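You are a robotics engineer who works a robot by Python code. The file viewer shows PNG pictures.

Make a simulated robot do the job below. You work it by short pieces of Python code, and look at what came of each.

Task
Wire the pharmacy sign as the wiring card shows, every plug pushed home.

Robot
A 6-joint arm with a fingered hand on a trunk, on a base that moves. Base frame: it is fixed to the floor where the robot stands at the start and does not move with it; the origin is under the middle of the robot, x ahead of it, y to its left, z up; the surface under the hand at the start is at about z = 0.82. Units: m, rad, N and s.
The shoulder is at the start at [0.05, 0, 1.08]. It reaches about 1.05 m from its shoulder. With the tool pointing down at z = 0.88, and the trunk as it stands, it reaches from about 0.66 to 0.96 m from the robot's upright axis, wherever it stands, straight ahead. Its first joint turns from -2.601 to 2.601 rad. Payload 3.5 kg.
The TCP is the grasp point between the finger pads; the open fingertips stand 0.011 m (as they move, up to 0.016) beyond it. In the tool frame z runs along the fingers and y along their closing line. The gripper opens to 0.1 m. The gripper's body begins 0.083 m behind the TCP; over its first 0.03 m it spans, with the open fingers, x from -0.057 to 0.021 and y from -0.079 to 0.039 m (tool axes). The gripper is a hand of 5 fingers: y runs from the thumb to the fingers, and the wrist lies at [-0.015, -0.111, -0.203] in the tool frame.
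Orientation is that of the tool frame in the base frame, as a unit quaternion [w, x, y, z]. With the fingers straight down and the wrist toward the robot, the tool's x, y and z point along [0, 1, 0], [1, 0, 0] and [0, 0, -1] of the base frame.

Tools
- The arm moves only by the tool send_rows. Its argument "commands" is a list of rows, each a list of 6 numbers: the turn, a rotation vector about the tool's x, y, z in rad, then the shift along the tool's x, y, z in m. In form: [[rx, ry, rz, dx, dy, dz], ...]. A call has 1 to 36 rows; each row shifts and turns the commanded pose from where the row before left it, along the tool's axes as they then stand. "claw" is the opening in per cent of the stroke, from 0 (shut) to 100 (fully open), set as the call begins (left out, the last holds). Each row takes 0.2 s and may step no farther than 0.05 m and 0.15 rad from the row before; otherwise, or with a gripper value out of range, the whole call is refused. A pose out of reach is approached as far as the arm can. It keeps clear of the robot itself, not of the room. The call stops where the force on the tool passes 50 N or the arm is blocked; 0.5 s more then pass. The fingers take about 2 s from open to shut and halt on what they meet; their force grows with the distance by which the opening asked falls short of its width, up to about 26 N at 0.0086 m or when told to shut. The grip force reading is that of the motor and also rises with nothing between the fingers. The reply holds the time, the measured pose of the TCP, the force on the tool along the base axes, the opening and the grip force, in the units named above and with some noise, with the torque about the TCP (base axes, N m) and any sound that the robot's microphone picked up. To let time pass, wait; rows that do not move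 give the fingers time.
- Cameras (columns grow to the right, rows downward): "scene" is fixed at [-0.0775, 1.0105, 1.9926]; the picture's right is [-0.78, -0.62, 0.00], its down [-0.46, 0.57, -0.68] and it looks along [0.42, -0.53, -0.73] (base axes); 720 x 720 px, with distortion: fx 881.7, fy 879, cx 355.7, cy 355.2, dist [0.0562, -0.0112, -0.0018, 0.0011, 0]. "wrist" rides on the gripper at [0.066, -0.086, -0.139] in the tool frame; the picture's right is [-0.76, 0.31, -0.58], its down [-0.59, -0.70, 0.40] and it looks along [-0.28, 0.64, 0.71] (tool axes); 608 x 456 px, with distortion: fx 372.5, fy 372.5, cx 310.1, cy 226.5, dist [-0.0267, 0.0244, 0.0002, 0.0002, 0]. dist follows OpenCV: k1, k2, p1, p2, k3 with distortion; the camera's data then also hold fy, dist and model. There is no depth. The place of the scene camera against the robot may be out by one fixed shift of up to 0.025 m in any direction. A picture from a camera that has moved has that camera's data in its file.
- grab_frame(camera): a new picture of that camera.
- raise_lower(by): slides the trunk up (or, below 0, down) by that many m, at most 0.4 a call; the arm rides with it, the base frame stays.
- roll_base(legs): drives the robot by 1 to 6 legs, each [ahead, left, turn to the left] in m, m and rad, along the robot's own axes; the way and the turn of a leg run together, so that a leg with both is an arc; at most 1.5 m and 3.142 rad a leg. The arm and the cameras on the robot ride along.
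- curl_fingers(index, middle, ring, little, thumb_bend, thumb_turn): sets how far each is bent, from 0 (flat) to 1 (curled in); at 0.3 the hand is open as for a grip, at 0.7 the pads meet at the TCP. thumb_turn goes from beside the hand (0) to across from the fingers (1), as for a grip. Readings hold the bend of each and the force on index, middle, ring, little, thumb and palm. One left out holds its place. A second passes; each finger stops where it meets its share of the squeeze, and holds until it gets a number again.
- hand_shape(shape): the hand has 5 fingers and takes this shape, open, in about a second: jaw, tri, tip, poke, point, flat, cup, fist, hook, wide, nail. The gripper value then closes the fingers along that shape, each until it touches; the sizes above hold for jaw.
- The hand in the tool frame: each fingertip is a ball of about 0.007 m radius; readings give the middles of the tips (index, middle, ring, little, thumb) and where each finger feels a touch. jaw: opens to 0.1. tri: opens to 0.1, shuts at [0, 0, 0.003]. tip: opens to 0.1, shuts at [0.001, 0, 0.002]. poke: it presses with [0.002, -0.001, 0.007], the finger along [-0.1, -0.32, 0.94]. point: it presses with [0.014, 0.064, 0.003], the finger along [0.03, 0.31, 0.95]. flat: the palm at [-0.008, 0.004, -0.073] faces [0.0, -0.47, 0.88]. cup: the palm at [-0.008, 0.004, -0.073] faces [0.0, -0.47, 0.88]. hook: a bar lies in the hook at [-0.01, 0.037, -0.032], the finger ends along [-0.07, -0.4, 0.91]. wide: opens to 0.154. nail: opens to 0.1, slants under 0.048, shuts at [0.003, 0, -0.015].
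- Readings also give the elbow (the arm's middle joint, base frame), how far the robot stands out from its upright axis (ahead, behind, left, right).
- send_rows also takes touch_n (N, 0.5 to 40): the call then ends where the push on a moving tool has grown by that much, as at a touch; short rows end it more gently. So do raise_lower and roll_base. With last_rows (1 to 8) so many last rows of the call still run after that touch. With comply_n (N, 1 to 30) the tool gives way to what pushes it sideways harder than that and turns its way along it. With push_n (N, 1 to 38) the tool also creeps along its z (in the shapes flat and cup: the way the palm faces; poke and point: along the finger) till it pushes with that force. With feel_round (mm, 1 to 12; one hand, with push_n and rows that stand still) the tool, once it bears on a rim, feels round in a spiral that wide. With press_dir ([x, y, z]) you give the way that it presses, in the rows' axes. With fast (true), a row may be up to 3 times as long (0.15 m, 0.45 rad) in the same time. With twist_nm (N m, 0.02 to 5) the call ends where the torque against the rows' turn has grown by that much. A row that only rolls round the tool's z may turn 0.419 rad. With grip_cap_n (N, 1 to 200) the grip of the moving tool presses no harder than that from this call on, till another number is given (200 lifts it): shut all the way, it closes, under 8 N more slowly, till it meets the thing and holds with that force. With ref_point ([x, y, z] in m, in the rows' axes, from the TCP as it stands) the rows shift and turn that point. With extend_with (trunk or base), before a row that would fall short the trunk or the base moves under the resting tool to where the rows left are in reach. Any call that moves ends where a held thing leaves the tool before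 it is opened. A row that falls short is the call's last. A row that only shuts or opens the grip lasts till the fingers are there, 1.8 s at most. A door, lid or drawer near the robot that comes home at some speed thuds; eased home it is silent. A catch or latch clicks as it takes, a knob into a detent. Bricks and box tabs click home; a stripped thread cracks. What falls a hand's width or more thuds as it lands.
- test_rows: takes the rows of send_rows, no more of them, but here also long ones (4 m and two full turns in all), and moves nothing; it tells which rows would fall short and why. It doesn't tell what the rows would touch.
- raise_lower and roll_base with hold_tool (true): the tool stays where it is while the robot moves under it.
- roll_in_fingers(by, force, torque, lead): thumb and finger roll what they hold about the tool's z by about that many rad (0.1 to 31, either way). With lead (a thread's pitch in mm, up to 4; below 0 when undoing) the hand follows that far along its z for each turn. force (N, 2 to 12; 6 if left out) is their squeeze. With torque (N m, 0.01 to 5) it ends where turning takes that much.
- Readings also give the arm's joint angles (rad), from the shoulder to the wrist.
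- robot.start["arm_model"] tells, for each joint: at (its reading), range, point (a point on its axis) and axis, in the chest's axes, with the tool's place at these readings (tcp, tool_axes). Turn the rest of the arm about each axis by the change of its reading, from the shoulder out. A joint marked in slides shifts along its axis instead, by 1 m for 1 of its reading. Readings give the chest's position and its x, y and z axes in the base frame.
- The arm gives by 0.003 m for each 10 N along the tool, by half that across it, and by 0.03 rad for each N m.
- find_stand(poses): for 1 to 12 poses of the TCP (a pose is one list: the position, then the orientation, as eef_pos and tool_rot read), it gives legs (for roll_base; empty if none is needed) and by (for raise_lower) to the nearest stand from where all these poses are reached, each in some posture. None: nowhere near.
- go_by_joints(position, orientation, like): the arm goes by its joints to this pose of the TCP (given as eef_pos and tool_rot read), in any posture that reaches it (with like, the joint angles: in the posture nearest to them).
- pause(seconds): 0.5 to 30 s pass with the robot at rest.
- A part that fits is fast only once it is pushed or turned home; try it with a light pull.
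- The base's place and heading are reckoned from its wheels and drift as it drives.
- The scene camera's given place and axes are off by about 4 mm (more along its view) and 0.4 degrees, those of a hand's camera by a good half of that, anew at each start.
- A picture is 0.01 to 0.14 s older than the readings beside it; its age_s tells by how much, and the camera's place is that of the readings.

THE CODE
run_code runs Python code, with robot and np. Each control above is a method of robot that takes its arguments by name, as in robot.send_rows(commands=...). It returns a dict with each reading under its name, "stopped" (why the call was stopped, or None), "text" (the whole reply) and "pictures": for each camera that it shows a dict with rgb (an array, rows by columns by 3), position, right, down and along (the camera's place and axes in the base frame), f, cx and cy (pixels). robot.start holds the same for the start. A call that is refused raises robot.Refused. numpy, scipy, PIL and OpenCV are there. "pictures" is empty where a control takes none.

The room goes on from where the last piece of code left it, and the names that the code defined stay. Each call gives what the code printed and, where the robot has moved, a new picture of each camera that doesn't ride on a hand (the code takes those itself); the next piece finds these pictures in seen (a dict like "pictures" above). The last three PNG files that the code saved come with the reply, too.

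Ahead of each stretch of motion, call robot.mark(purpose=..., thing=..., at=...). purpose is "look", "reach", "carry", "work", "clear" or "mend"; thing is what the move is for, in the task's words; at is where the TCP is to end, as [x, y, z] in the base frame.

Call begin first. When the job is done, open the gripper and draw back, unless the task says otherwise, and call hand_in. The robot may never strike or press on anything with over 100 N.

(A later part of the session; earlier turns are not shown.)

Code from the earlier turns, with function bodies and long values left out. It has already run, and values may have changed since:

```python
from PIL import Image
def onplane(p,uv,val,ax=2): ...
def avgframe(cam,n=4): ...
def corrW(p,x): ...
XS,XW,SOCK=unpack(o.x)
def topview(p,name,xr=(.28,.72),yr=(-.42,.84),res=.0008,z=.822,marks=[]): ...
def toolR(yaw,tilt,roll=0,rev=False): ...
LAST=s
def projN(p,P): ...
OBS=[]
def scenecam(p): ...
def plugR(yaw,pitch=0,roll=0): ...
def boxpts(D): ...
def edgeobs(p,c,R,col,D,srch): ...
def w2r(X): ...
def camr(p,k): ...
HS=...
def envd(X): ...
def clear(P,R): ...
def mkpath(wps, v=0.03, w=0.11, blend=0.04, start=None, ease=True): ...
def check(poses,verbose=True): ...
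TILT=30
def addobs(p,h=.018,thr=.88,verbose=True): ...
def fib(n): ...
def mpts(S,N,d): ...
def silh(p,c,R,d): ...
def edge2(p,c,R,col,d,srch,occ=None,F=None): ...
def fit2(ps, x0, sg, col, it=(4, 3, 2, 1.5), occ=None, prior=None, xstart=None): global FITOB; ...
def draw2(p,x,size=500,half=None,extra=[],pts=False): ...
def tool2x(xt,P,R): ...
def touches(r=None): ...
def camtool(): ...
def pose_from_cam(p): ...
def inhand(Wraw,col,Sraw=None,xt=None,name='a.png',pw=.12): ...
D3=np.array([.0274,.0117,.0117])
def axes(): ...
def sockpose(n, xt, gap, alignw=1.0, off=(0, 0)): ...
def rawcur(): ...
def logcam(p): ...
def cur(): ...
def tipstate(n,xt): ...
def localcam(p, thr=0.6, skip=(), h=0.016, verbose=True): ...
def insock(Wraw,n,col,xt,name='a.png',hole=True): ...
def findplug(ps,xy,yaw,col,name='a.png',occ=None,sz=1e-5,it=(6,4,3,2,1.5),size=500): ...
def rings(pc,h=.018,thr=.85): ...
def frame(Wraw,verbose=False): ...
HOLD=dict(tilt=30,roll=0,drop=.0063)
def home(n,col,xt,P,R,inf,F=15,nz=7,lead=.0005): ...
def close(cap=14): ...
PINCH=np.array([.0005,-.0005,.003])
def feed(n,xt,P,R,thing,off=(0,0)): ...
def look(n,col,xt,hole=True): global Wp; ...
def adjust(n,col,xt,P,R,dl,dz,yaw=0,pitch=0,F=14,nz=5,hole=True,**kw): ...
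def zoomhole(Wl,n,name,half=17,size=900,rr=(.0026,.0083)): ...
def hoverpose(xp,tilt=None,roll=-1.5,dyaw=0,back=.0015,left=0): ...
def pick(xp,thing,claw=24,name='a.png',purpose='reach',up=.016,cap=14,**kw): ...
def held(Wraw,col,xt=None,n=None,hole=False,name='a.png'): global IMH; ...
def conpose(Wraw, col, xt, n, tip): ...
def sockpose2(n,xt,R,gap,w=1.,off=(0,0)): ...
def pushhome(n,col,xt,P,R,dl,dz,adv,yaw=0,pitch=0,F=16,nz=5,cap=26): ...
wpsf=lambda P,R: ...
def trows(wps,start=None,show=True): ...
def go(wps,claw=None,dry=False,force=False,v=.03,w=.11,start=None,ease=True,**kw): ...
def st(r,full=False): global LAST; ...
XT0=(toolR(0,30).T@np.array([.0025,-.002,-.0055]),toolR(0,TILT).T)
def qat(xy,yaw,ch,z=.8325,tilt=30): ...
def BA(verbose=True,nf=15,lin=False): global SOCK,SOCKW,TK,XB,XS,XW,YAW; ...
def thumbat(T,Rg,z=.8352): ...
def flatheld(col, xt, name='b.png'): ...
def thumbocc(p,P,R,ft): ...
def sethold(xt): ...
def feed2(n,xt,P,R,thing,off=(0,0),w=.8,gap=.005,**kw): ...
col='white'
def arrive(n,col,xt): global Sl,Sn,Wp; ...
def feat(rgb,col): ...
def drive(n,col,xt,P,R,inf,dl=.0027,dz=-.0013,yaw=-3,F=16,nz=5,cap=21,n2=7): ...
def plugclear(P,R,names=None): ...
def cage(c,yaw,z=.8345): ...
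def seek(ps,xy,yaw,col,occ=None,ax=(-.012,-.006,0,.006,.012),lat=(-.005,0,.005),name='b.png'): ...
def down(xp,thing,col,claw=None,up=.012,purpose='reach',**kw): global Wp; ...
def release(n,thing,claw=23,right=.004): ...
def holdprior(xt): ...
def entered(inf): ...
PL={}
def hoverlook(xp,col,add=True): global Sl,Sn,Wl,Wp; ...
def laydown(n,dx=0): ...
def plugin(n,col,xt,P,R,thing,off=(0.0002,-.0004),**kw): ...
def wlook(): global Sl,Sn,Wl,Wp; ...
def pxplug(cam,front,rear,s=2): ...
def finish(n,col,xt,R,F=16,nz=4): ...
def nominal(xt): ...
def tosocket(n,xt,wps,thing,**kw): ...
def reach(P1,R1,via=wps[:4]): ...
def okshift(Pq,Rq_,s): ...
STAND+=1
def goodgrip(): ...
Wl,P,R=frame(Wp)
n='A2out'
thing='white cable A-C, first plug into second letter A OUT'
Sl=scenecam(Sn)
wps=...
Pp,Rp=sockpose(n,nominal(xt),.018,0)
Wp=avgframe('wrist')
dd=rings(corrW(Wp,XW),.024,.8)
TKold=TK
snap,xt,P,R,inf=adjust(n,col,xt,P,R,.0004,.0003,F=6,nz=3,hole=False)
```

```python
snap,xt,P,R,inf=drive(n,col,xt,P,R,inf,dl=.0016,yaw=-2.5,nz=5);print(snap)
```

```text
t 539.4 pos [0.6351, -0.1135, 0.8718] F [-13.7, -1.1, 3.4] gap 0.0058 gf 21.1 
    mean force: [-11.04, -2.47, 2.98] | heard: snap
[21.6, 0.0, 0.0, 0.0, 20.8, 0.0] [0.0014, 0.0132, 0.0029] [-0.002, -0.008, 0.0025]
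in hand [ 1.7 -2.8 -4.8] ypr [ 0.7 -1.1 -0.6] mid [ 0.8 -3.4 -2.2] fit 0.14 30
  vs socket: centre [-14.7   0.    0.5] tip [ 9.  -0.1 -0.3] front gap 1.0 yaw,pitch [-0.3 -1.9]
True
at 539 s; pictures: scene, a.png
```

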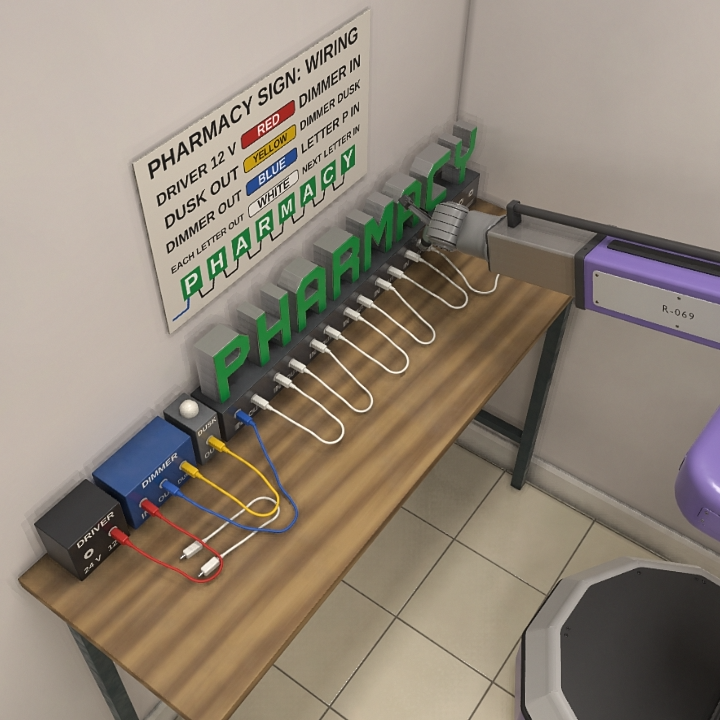

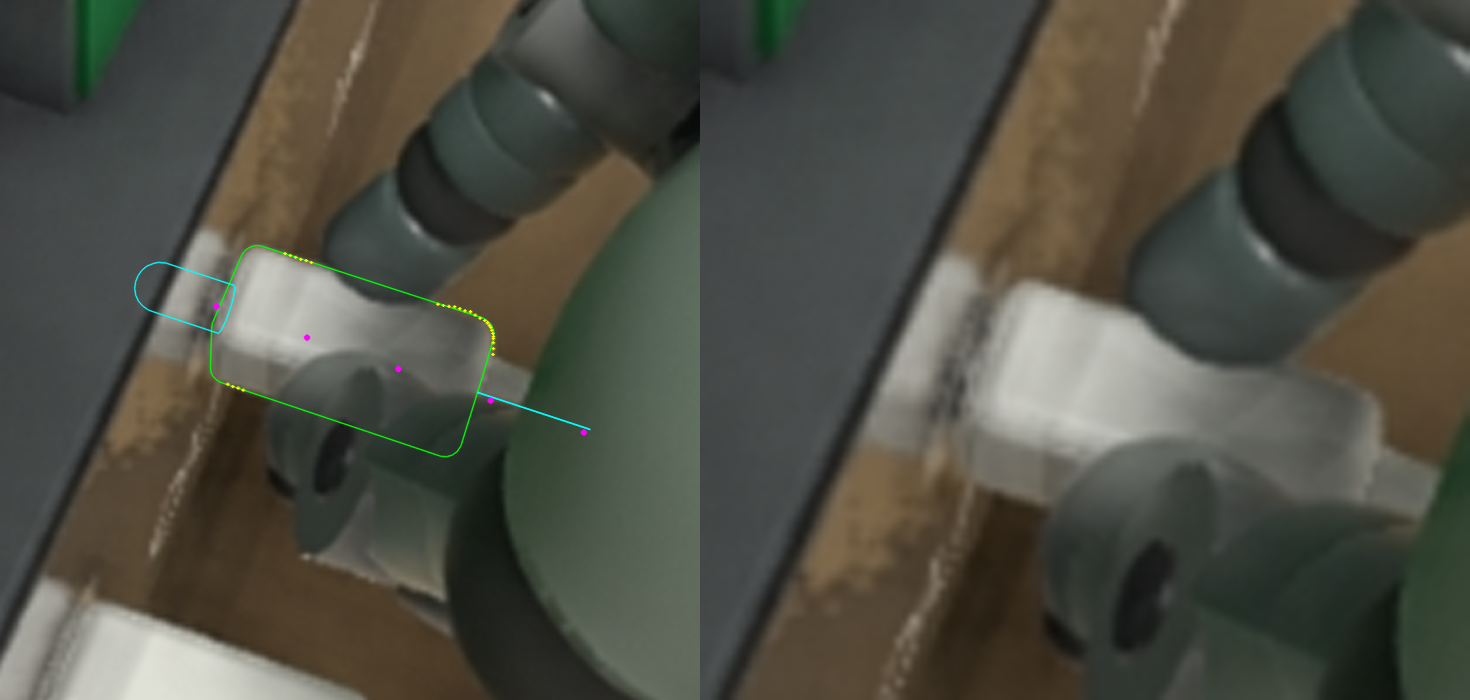

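```python
xt,P,R,inf=finish(n,col,xt,R,F=17,nz=4)
```

```text
t 540.4 pos [0.6346, -0.115, 0.8712] F [-14.5, -3.2, 4.0] gap 0.0058 gf 21.2 
    mean force: [-14.14, -2.25, 3.49]
[21.7, 0.0, 0.0, 0.0, 21.0, 0.1]
in hand [ 1.1 -2.9 -4.8] ypr [ 0.3 -3.8 -0.1] mid [ 1.1 -3.6 -2.3] fit 0.16 27
  vs socket: centre [-14.4   0.    1.3] tip [ 9.2 -0.3 -0.7] front gap 0.7 yaw,pitch [-0.8 -4.7]
at 540 s; pictures: scene, a.png
```

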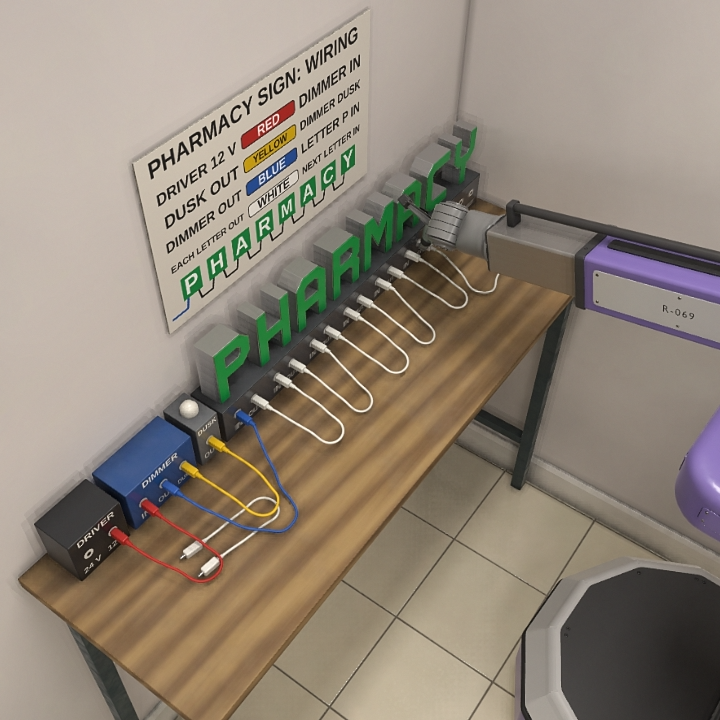

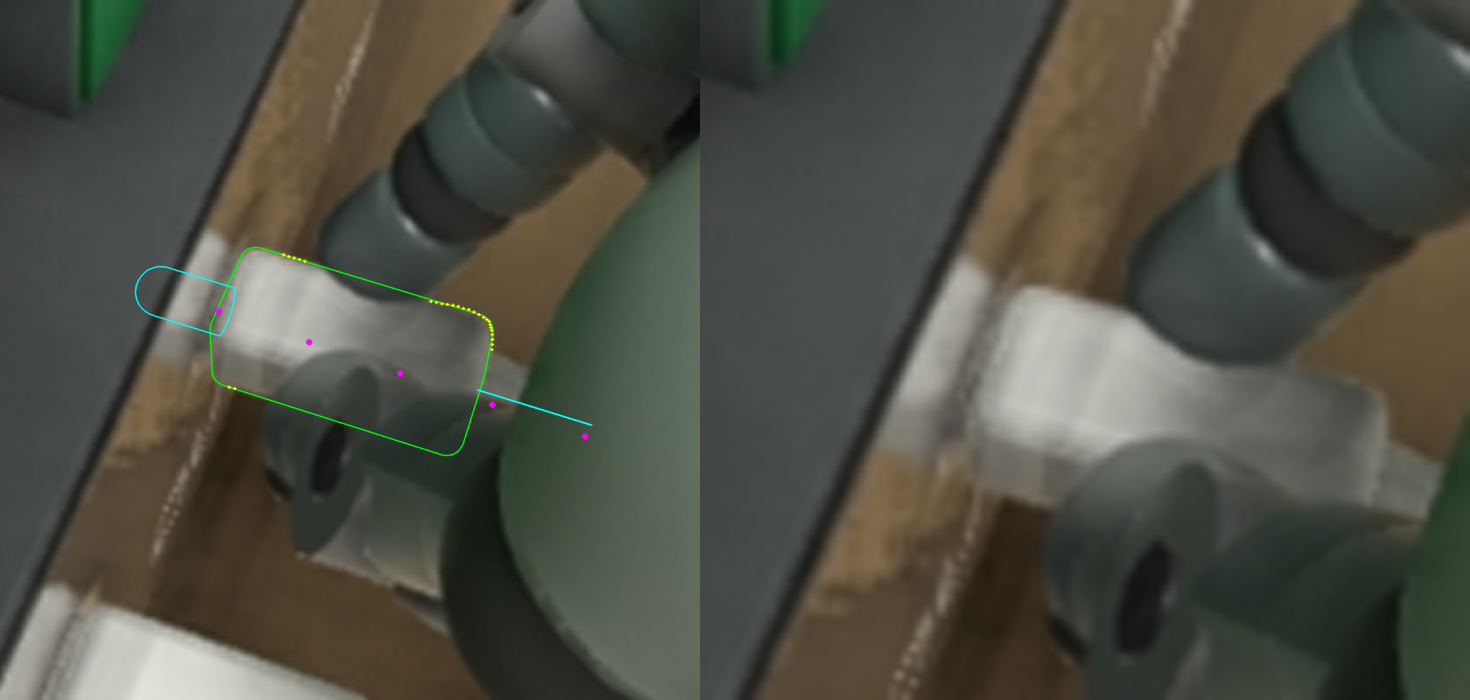

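```python
import inspect
print(HOLD,TILT)
print(cur())
```

```text
{'tilt': 30, 'roll': 0, 'drop': 0.0048, 'yaw': np.float64(0.011425717383745405), 'sy': 0.035, 'sp': 0.022} 30
(array([ 0.6362, -0.1143,  0.8717]), array([[ 0.8736,  0.0203,  0.4862],
       [ 0.0185, -0.9998,  0.0084],
       [ 0.4862,  0.0016, -0.8738]]))
at 540 s; pictures: none, as the robot has not moved
```

```python
P,R=release('A2out',thing,claw=23,right=.005)
print(thing)
thing='other plug of the white cable from A to C'
robot.mark(purpose='reach',thing=thing,at=[.51,-.20,.893])
go([(P+[-.022,-.002,.036],R,.02),(np.array([.55,-.165,.912]),toolR(5,30,-1.5),.03),(np.array([.505,-.205,.895]),toolR(10,30,-1.5),.02)],claw=27,w=.13)
P,R=wlook()
```

```text
t 541.7 pos [0.6356, -0.1173, 0.8689] F [0.6, -0.6, -0.8] gap 0.0278 gf 0.1 
[0.0011, 0.0198, 0.0042] [-0.0013, -0.0213, 0.0017] [0.0, 0.1, 0.0, 0.0, 0.1, 0.0]
white cable A-C, first plug into second letter A OUT
rows 11 margin 0.05 at 10 [ 0.29  1.31  0.    0.01 -0.66 -0.66  1.67] clear 0.021 (part 2 at 0) jump 0.06
t 544.9 pos [0.5048, -0.2052, 0.8942] F [-0.3, 1.2, 0.6] gap 0.0311 gf 0.1 
  err [-0.2217  0.2721 -0.1004] [ 0.27 -0.15  0.18]
at 545 s; pictures: scene, c.png
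```

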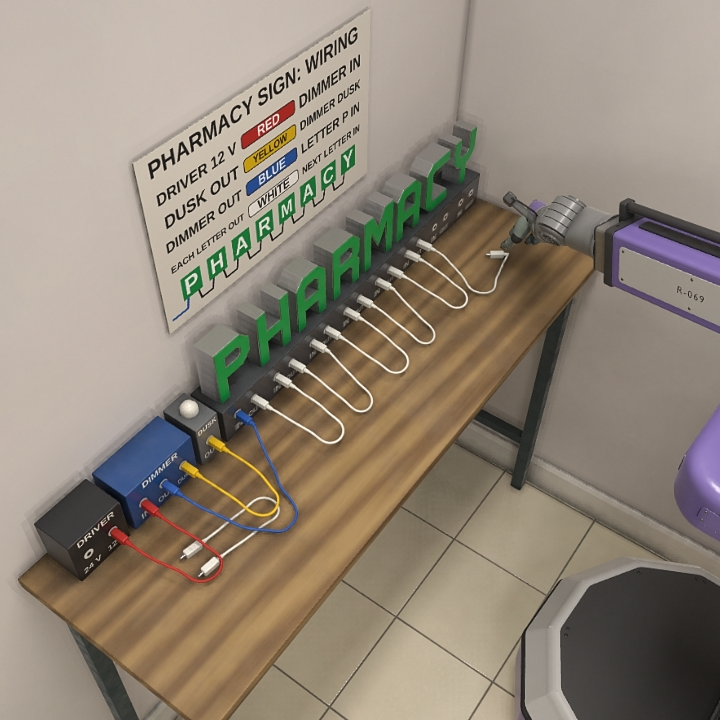

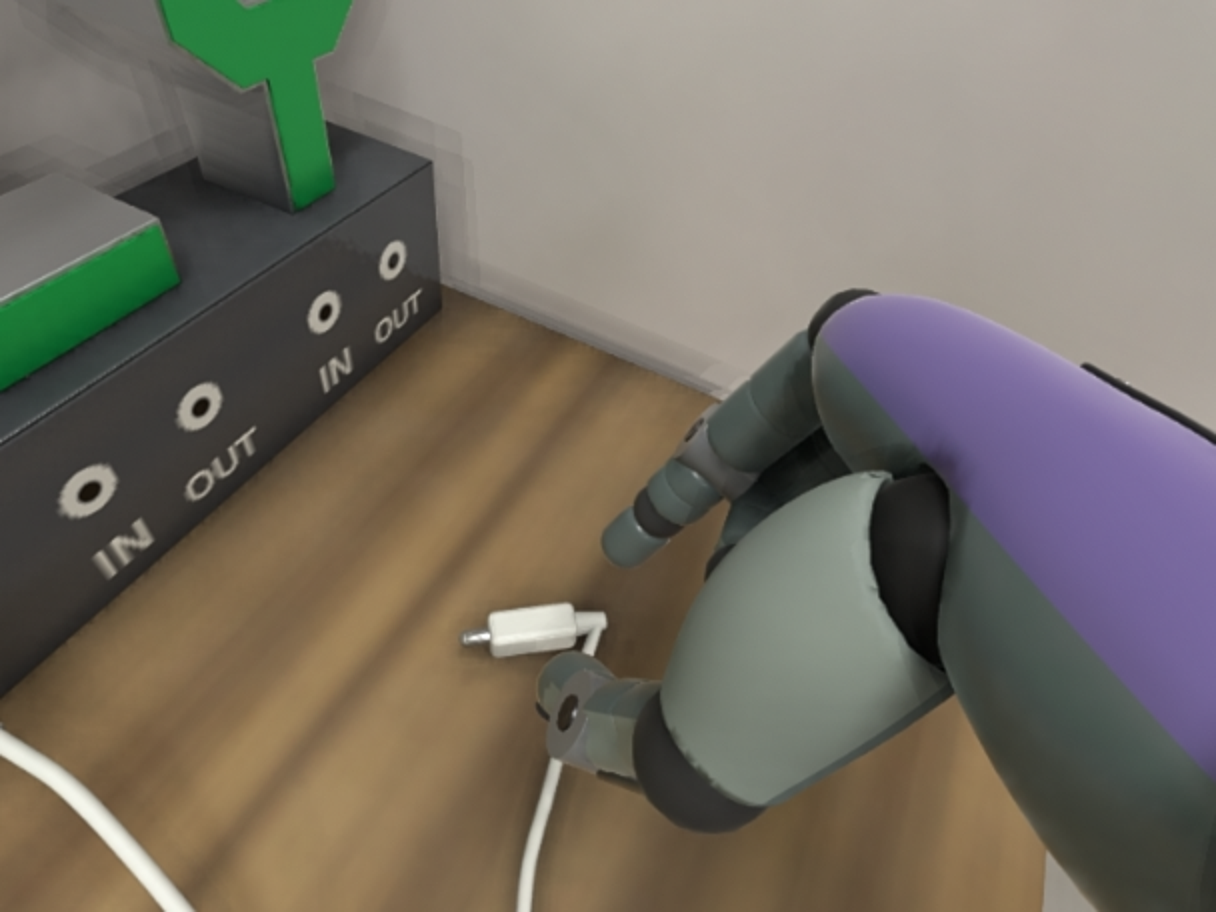

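```python
xy,y=pxplug(Wl,(490,636),(574,624));print(xy,y)
xq=seek([Wl,Sl],xy,y,col,[thumbocc(Wl,P,R,LAST['fingertips']),None] if False else None,ax=(-.003,0,.003),lat=(-.002,0,.002),name='a.png')
print(xq,np.degrees(xq[3]))
for px in [(600,622),(590,650),(555,760),(528,860),(522,910)]:
    q=onplane(Wl,np.array(px)/2,.823);print(q.round(4),(plugR(xq[3]).T@(q-xq[:3])*1000).round(1))
for dy in (0,-8):
    Pt,Rg,Ph=hoverpose(xq,dyaw=dy);print(Pt,Ph);go([(Ph,Rg,.02),(Pt,Rg,.01)],dry=True)
```

```text
[ 0.5335 -0.2215] 40.911470025821004
plug [ 0.5345 -0.2225  0.8258] yaw 40.3 0.22 127
[ 0.5345 -0.2225  0.8258  0.7029 -0.      0.      0.0274  0.0117  0.0117] 40.27099046154511
[ 0.5171 -0.2379  0.823 ] [-23.3  -0.5  -2.8]
[ 0.5149 -0.2273  0.823 ] [-18.1   9.   -2.8]
[ 0.5064 -0.1913  0.823 ] [-1.3 41.9 -2.8]
[ 0.4989 -0.1649  0.823 ] [10.  66.9 -2.8]
[ 0.4939 -0.1543  0.823 ] [13.1 78.3 -2.8]
[ 0.5322 -0.225   0.8327] [ 0.5072 -0.2399  0.8622]
rows 12 margin 0.05 at 0 [ 0.3   1.3   0.    0.01 -0.62 -0.64  1.63] clear 0.009 (part 7 at 11) jump 0.32
[ 0.532  -0.2249  0.8327] [ 0.5052 -0.2361  0.8622]
rows 10 margin 0.05 at 0 [ 0.3   1.3   0.    0.01 -0.62 -0.63  1.62] clear 0.009 (part 7 at 9) jump 0.32
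at 545 s; pictures: scene, a.png
```

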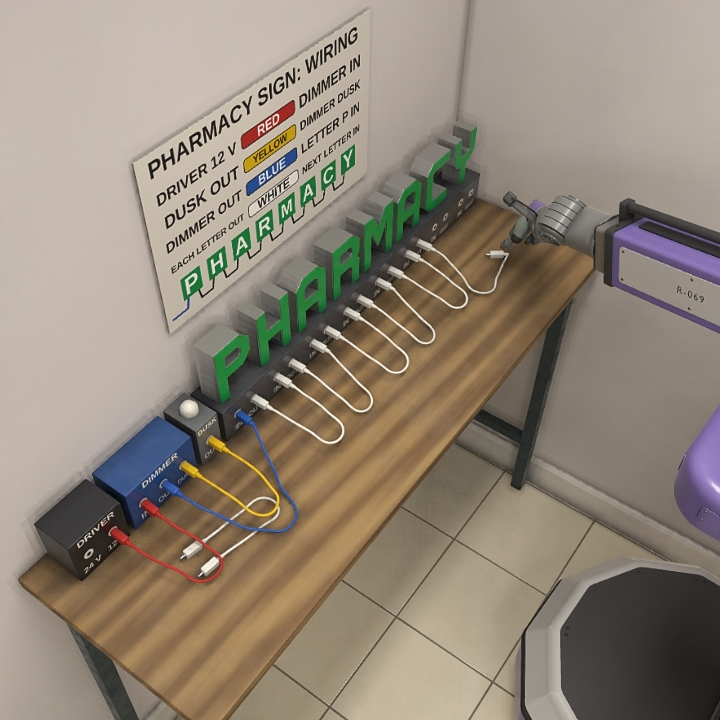

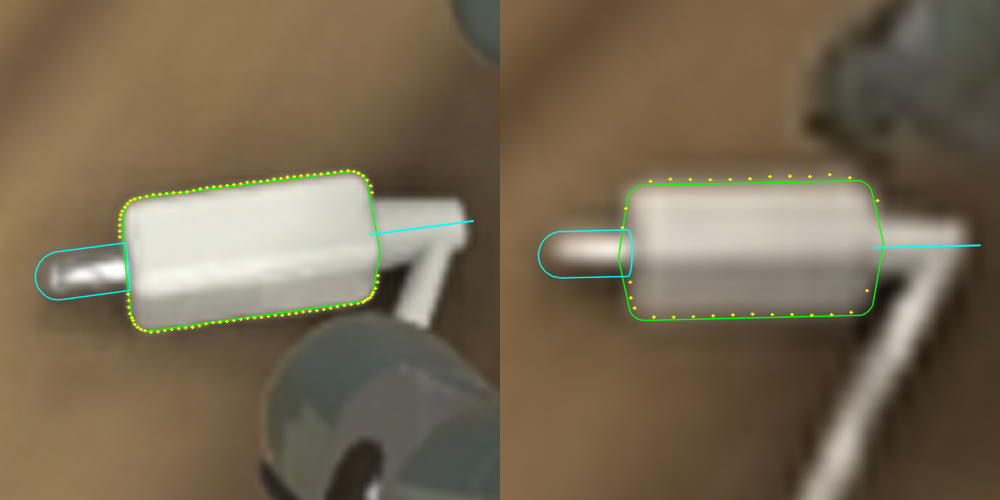

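```python
Pt,Rg,Ph=hoverpose(xq,dyaw=0)
robot.mark(purpose='reach',thing=thing,at=Pt.tolist())
go([(Ph,Rg,.02)],claw=26)
xp=hoverlook(xq,col)
```

```text
rows 8 margin 0.05 at 0 [ 0.3   1.3   0.    0.01 -0.63 -0.64  1.63] clear 0.039 (part 7 at 7) jump 0.31
t 546.9 pos [0.5074, -0.2406, 0.8617] F [0.1, 0.1, -0.3] gap 0.0252 gf 0.1 
  err [-0.1562 -0.3005 -1.5266] [-0.19  0.07 -0.04]
plug [ 0.5343 -0.2225  0.8258] yaw 40.4 0.2 110
at 547 s; pictures: scene, c.png, a.png
```

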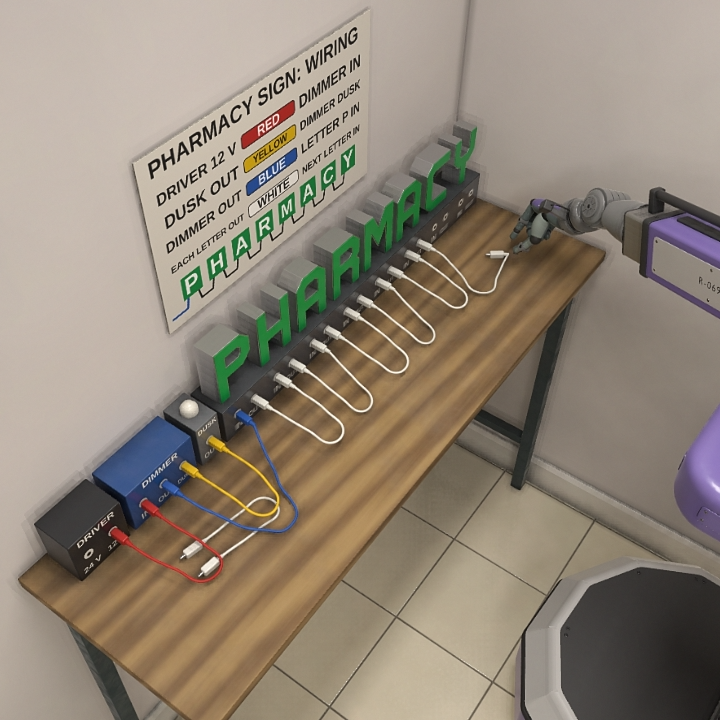

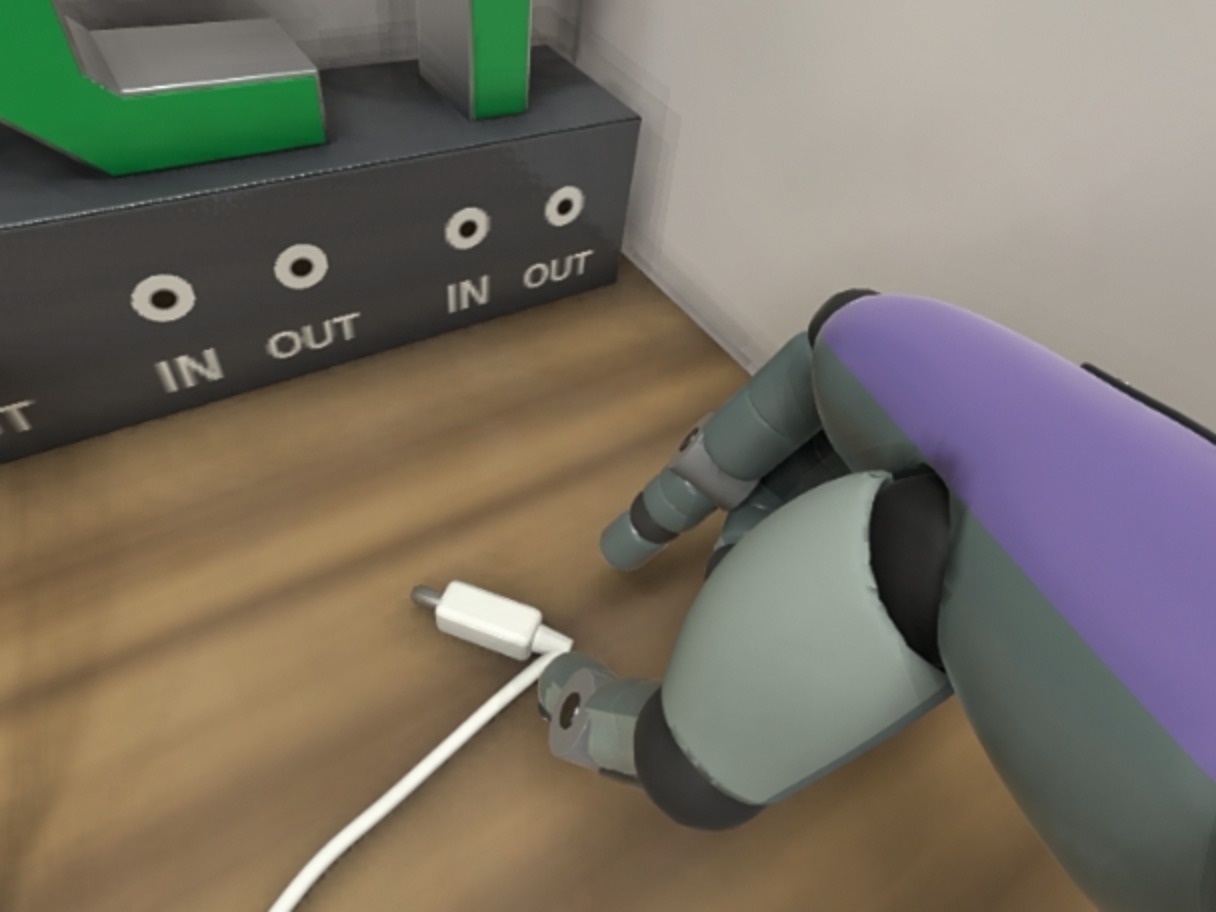

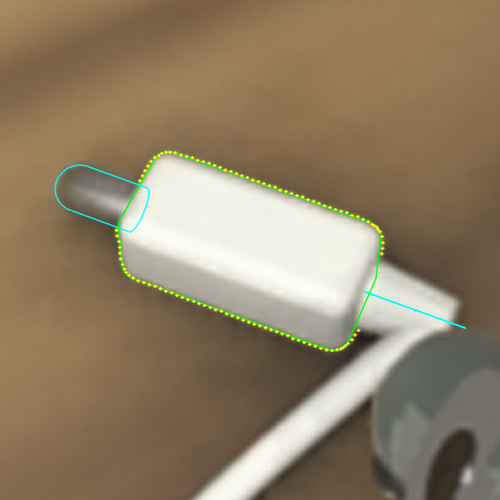

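```python
ok,xq=down(xp,thing,col,up=.014,back=.001,left=.0008,dyaw=1)
print(ok,xq)
if ok:
    close(16);xt=flatheld(col,XT0,'a.png');holdprior(xt);print(goodgrip())
```

```text
rows 13 margin 0.22 at 0 [ 0.52  1.25  0.    0.04  0.38 -0.46  0.25] clear 0.003 (part 7 at 12) jump 0.01
t 550.1 pos [0.5327, -0.2233, 0.8321] F [-0.5, 0.8, 0.1] gap 0.0251 gf 0.2 STOP stopped in row 13: the force on the tool changed by as much as
  err [-1.0711  0.2138  5.8401] [-0.21  0.21 -0.31]
plug [ 0.5347 -0.2225  0.8258] yaw 40.2 0.11 97
z 0.8327 hand off [0.5 0.7 0.6] dyaw -0.2 [0.0, 0.0, 0.0, 0.1, 0.4, 0.1] [-0.0006, 0.0203, 0.0039] [0.0005, -0.0203, 0.0024]
True [ 0.5347 -0.2225  0.8258  0.7013 -0.      0.      0.0274  0.0117  0.0117]
t 552.8 pos [0.5329, -0.2234, 0.8326] F [-0.8, 0.9, 2.8] gap 0.0166 gf 7.4 
[8.6, 0.1, 0.0, 0.1, 9.4, 0.0] [0.0011, 0.0136, 0.0021] [0.0007, -0.0086, 0.002]
flat in hand [ 2.2 -3.3 -4.6] ypr [-0.4 -0.   0.5] z 0.8275 0.12 55
True
at 553 s; pictures: scene, b.png, a.png
```

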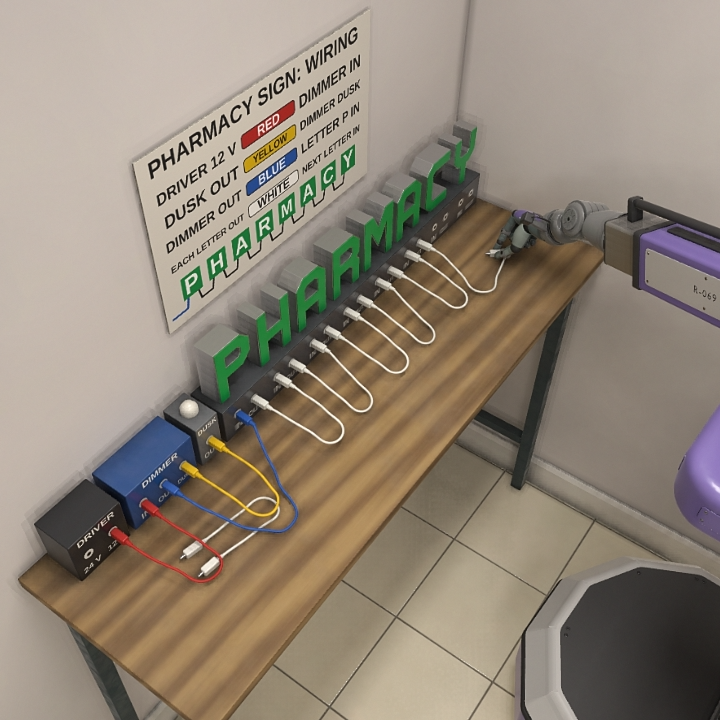

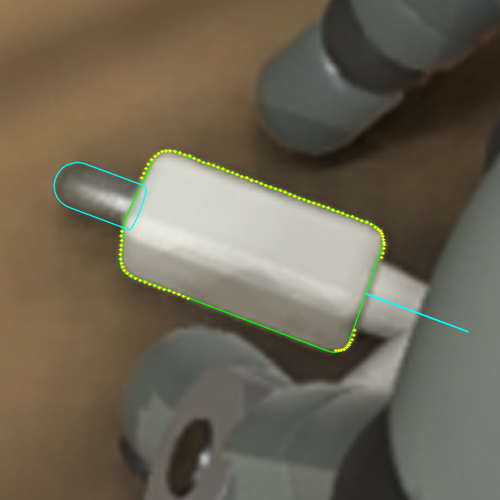

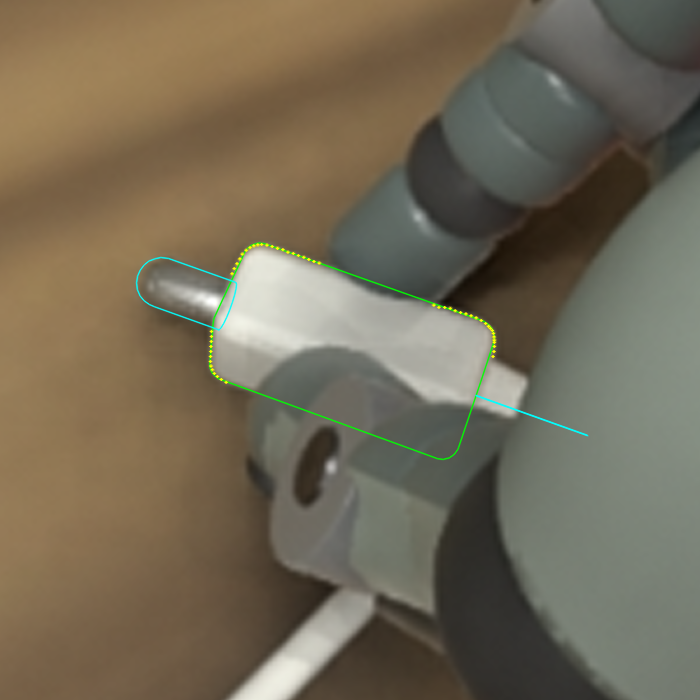

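```python
n='Cin';P,R=cur();thing='white cable A-C, second plug into letter C IN'
snap,xt,P,R,inf=tosocket(n,xt,[(P+[.003,.003,.024],toolR(35,30,-1),.012)],thing)
print(snap,inf)
```

```text
rows 11 margin 0.28 at 3 [ 0.41  1.26  0.    0.06 -0.06 -0.44  0.83] clear 0.010 (part 7 at 0) jump 0.32
t 555.4 pos [0.6138, -0.1715, 0.8707] F [0.1, 0.6, 0.0] gap 0.0129 gf 9.9 
  err [-0.1639  0.1779  0.1488] [-0.12 -0.18  0.4 ]
[7.1, 0.0, 0.0, 0.0, 7.1, 0.0] [0.0011, 0.0136, 0.0021] [0.0007, -0.0086, 0.002]
in hand [ 2.3 -3.1 -4.8] ypr [-0.2 -1.1 -2.7] mid [ 2.1 -2.6 -1.8] fit 0.19 54
  vs socket: centre [-38.    1.6  -0.4] tip [-14.3   1.6  -0.8] front gap 24.3 yaw,pitch [ 0.2 -0.9]
rows 10 margin 0.61 at 0 [ 0.15  1.32  0.    0.12 -0.76 -0.83  1.94] clear 0.026 (part 2 at 9) jump 0.01
t 557.9 pos [0.6291, -0.1724, 0.8707] F [-0.5, -0.8, 0.7] gap 0.0133 gf 13.3 STOP stopped in row 10: the force on the tool changed by as much as
  err [-5.2556  0.0377 -0.0944] [ 0.26 -0.23 -0.22]
[11.4, 0.0, 0.0, 0.1, 11.5, 0.0] [0.0011, 0.0128, 0.0033] [0.0007, -0.0086, 0.002]
in hand [ 2.  -3.  -4.8] ypr [-0.4 -0.8 -0.9] mid [ 1.8 -3.  -2. ] fit 0.18 53
  vs socket: centre [-21.5  -0.1  -0.4] tip [ 2.2 -0.3 -0.1] front gap 7.8 yaw,pitch [-0.5  0.6]
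t 561.0 pos [0.6401, -0.1703, 0.8718] F [-15.2, 0.0, 4.9] gap 0.0069 gf 20.6 
    mean force: [-12.6, -0.45, 4.23] | heard: snap
[20.0, 0.0, 0.1, 0.0, 20.0, 0.0] [0.0011, 0.0128, 0.0033] [-0.0013, -0.0069, 0.0017]
in hand [-0.2 -3.3 -4.6] ypr [ 1.4 -3.6  0.2] mid [ 1.8 -3.5 -2.3] fit 0.18 25
  vs socket: centre [-14.    0.4   0.6] tip [ 9.7 -0.3 -0.5] front gap 0.3 yaw,pitch [-1.6 -2.7]
SNAP
True {'gap': np.float64(0.00031408129539802973), 'yaw': np.float64(-0.02819879276888203), 'pitch': np.float64(-0.046481774143816906), 'tip': array([ 0.0097, -0.0003, -0.0005]), 'c': array([-0.014 ,  0.0004,  0.0006])}
at 561 s; pictures: scene, c.png, b.png, a.png
```

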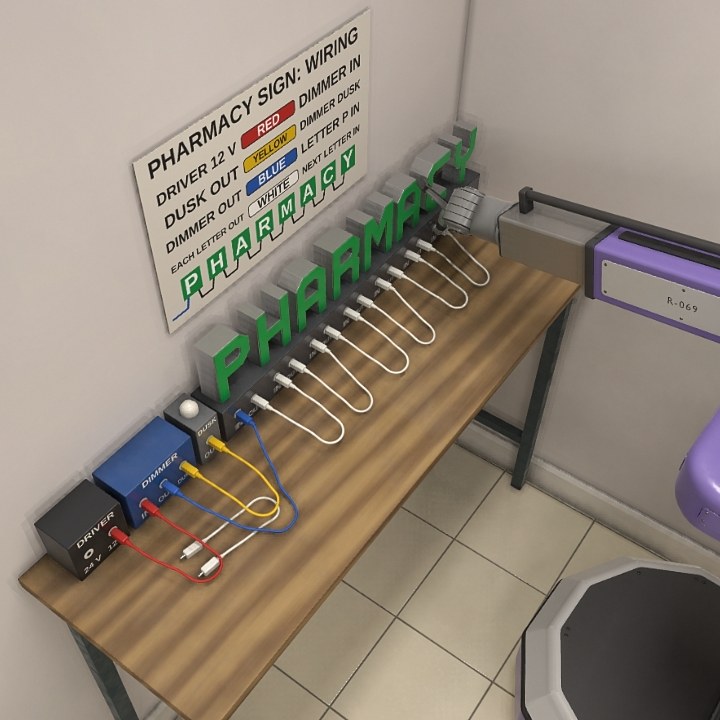

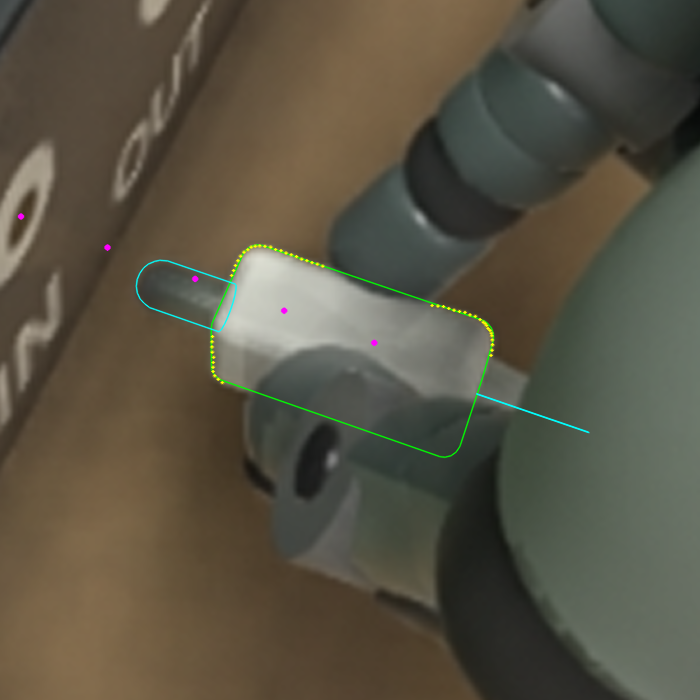

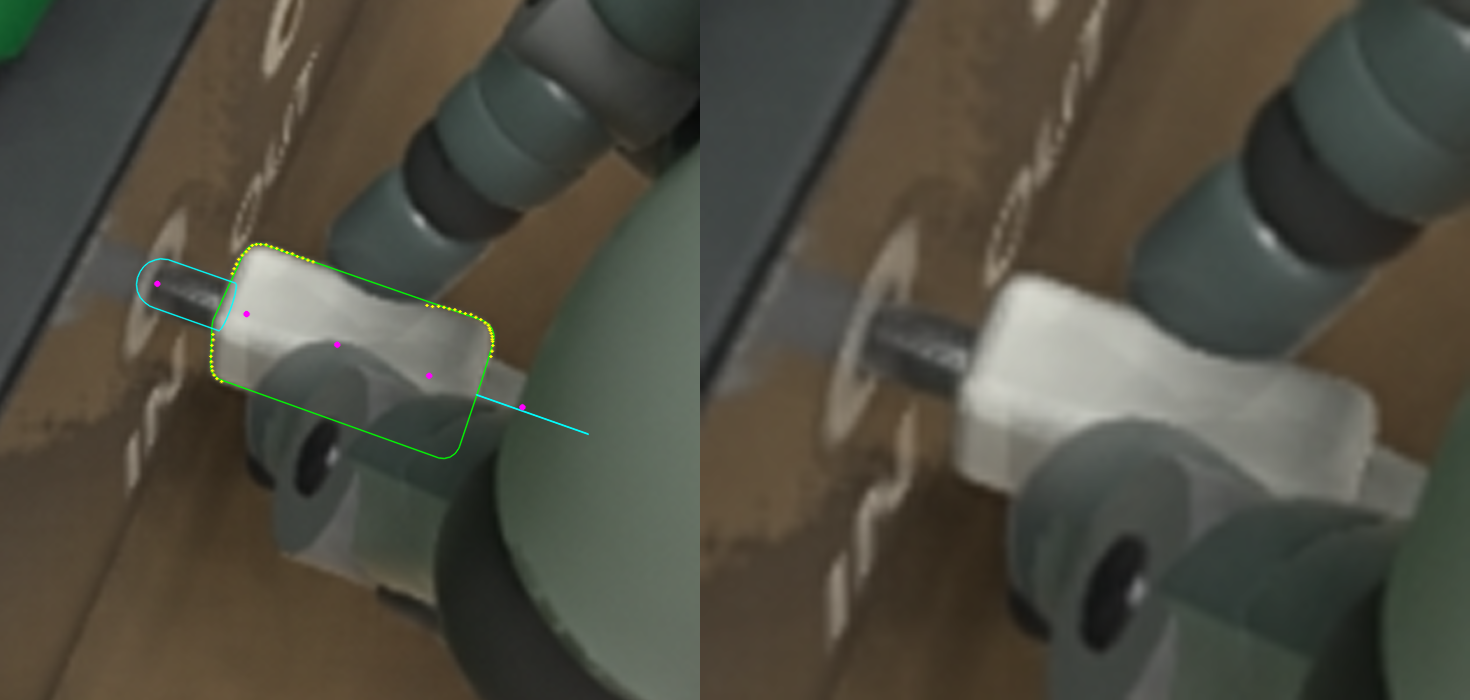

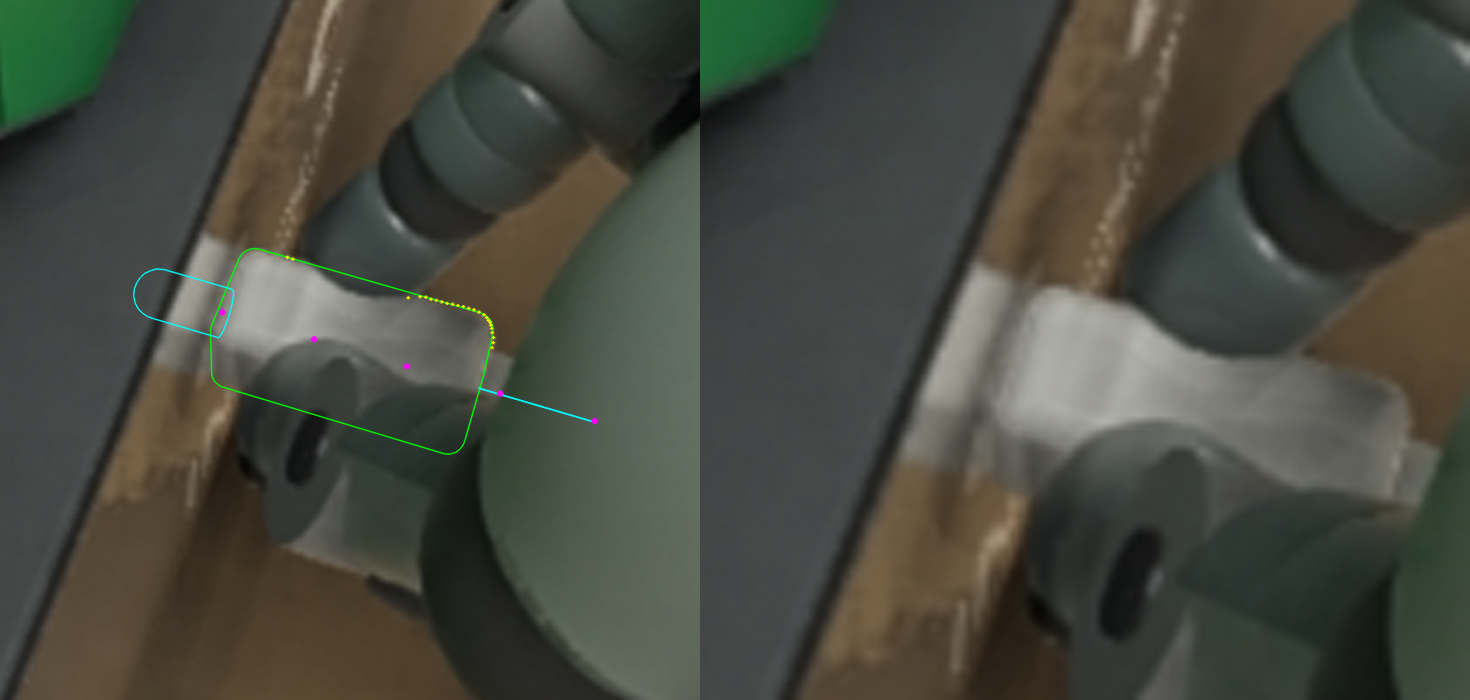

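```python
Sn=avgframe('scene',4);Sl=scenecam(Sn)
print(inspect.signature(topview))
topview(Sl,'a.png',(.36,.66),(.40,.74),.0004)
for k in ('B2','B1'):
    x=PL[k];xq=seek([Sl],x[:2],np.degrees(x[3]),'white',ax=(-.003,0,.003),lat=(-.002,0,.002),name='b.png' if k=='B2' else 'c.png');print(k,xq)
```

```text
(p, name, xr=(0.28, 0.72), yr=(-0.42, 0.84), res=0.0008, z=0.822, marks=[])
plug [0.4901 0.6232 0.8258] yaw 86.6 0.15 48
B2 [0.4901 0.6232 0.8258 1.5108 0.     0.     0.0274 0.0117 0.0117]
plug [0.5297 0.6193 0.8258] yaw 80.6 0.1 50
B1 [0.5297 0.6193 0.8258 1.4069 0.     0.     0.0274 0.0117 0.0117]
at 561 s; pictures: a.png, b.png, c.png
```

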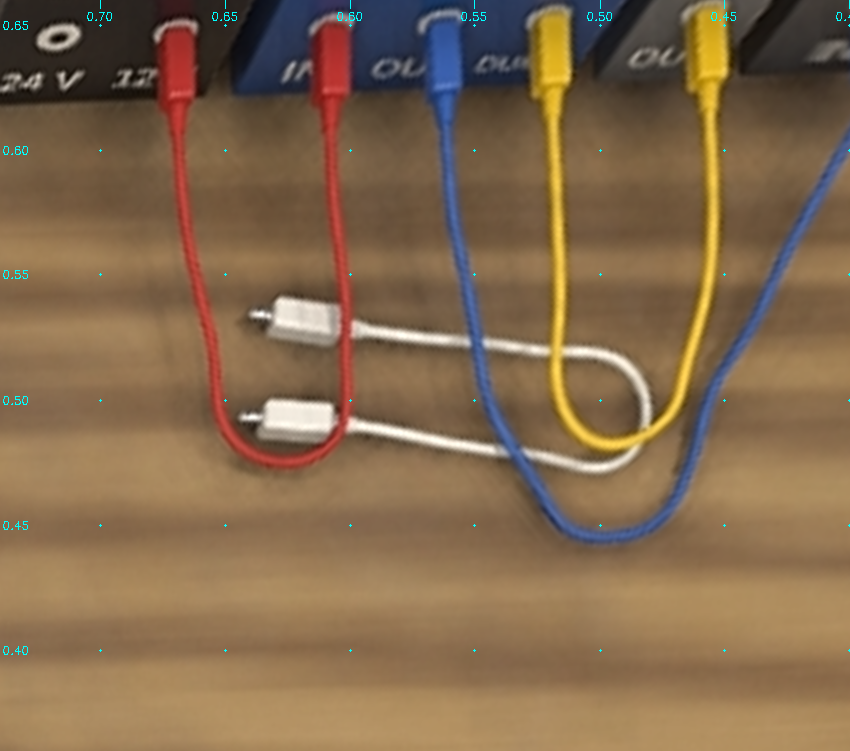

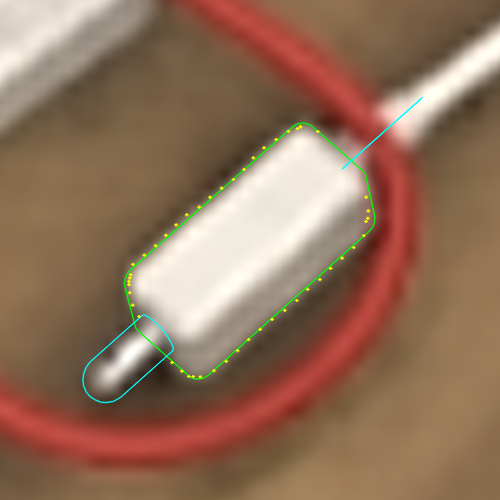

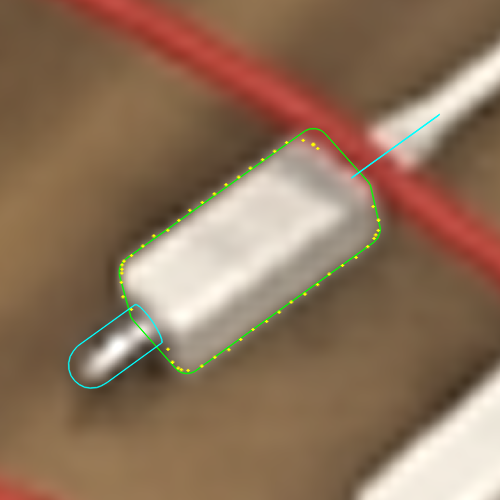

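```python
xq=np.array([0.4901,0.6232,0.8258,1.5108,0,0,*D3])
Pt,Rg,Ph=hoverpose(xq);print(Pt,Ph)
P,R=cur()
wB=[(P+[-.026,-.004,.036],R,.02),(np.array([.575,-.10,.93]),toolR(12,30,-1.5),.03),(np.array([.555,.06,.94]),toolR(42,30,-1.5),.04),(np.array([.52,.27,.94]),toolR(85,30,-1.5),.04),(np.array([.495,.52,.905]),Rg,.04),(Ph+[0,0,.003],Rg,.02)]
go(wB,dry=True,v=.045,w=.13)
print([(np.round(c,3).tolist(),r) for c,r in HS]);print(PINCH)
for i,(c,r) in enumerate(HS):print(i,(Pt+Rg@np.array(c)).round(3),r)
```

```text
[0.4903 0.6197 0.8327] [0.4838 0.5914 0.8622]
rows 28 margin -0.00 at 11 [-0.15  1.4   0.   -0.   -0.28 -0.6   1.12] clear 0.021 (part 2 at 0) jump 0.17
TEST(step 1): would fall short: row 12 (row 12: joint 3 at its end (1 is at the shoulder); short by 0.013 m and 0.035 rad; another posture of the arm reaches the last pose; with extend_with the robot looks for a place from which the rows are in reach)
[([-0.015, -0.111, -0.203], 0.047), ([-0.015, -0.078, -0.159], 0.045), ([0.066, -0.086, -0.139], 0.022), ([-0.018, -0.04, -0.115], 0.04), ([-0.018, 0.005, -0.09], 0.038), ([0.005, 0.03, -0.06], 0.014), ([-0.04, 0.025, -0.045], 0.012), ([-0.028, 0.012, -0.022], 0.009), ([0.0, -0.035, -0.06], 0.02)]
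[ 0.0005 -0.0005  0.003 ]
0 [0.368 0.512 0.998] 0.047
1 [0.404 0.532 0.961] 0.045
2 [0.4   0.613 0.984] 0.022
3 [0.444 0.549 0.922] 0.04
4 [0.49  0.559 0.902] 0.038
5 [0.517 0.592 0.888] 0.014
6 [0.511 0.561 0.852] 0.012
7 [0.5   0.584 0.838] 0.009
8 [0.452 0.592 0.884] 0.02
at 561 s; pictures: scene
```

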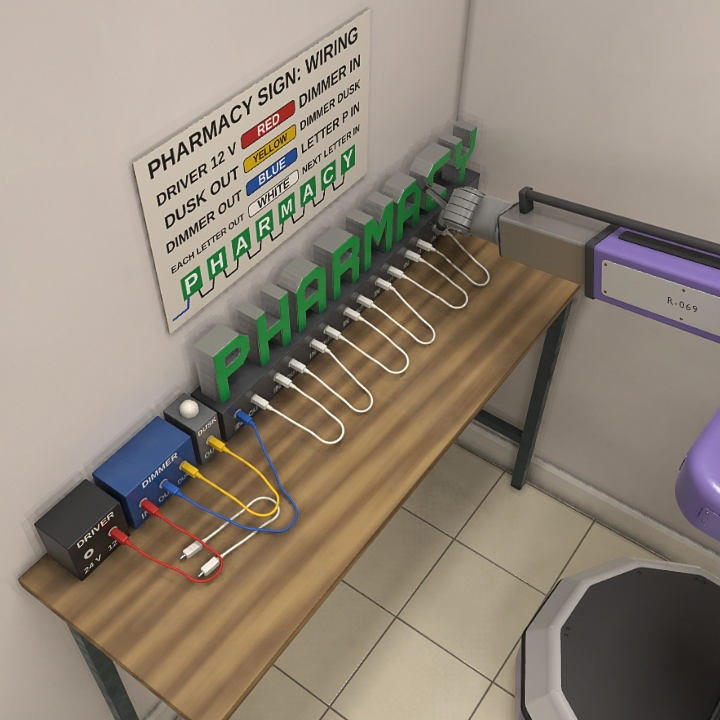

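```python
for a,b in [((.57,.06,.935,35),(.535,.27,.935,80)),((.565,.10,.935,30),(.53,.30,.935,65)),((.575,.03,.935,42),(.54,.21,.94,87))]:
    wB=[(P+[-.026,-.004,.036],R,.02),(np.array([.58,-.10,.93]),toolR(10,30,-1.5),.03),(np.array(a[:3]),toolR(a[3],30,-1.5),.04),(np.array(b[:3]),toolR(b[3],30,-1.5),.04),(np.array([.495,.52,.905]),Rg,.04),(Ph+[0,0,.003],Rg,.02)]
    print(go(wB,dry=True,v=.045,w=.13))
    rows,poses=mkpath(wB,.045,.13,start=(P,R));print(min(plugclear(p,r) for p,r in poses[2:]))
```

```text
rows 29 margin 0.08 at 12 [-0.2   1.39  0.    0.02 -0.38 -0.62  1.26] clear 0.021 (part 2 at 0) jump 0.18
True
(np.float64(0.0499), 'DimDUSK', 6, 0.06)
rows 28 margin 0.13 at 13 [-0.34  1.4   0.    0.03 -0.59 -0.73  1.58] clear 0.021 (part 2 at 0) jump 0.11
True
(np.float64(0.0499), 'DimDUSK', 6, 0.06)
rows 30 margin 0.08 at 12 [-0.07  1.4   0.    0.02 -0.05 -0.57  0.81] clear 0.021 (part 2 at 0) jump 0.20
True
(np.float64(0.0499), 'DimDUSK', 6, 0.06)
at 561 s; pictures: scene
```

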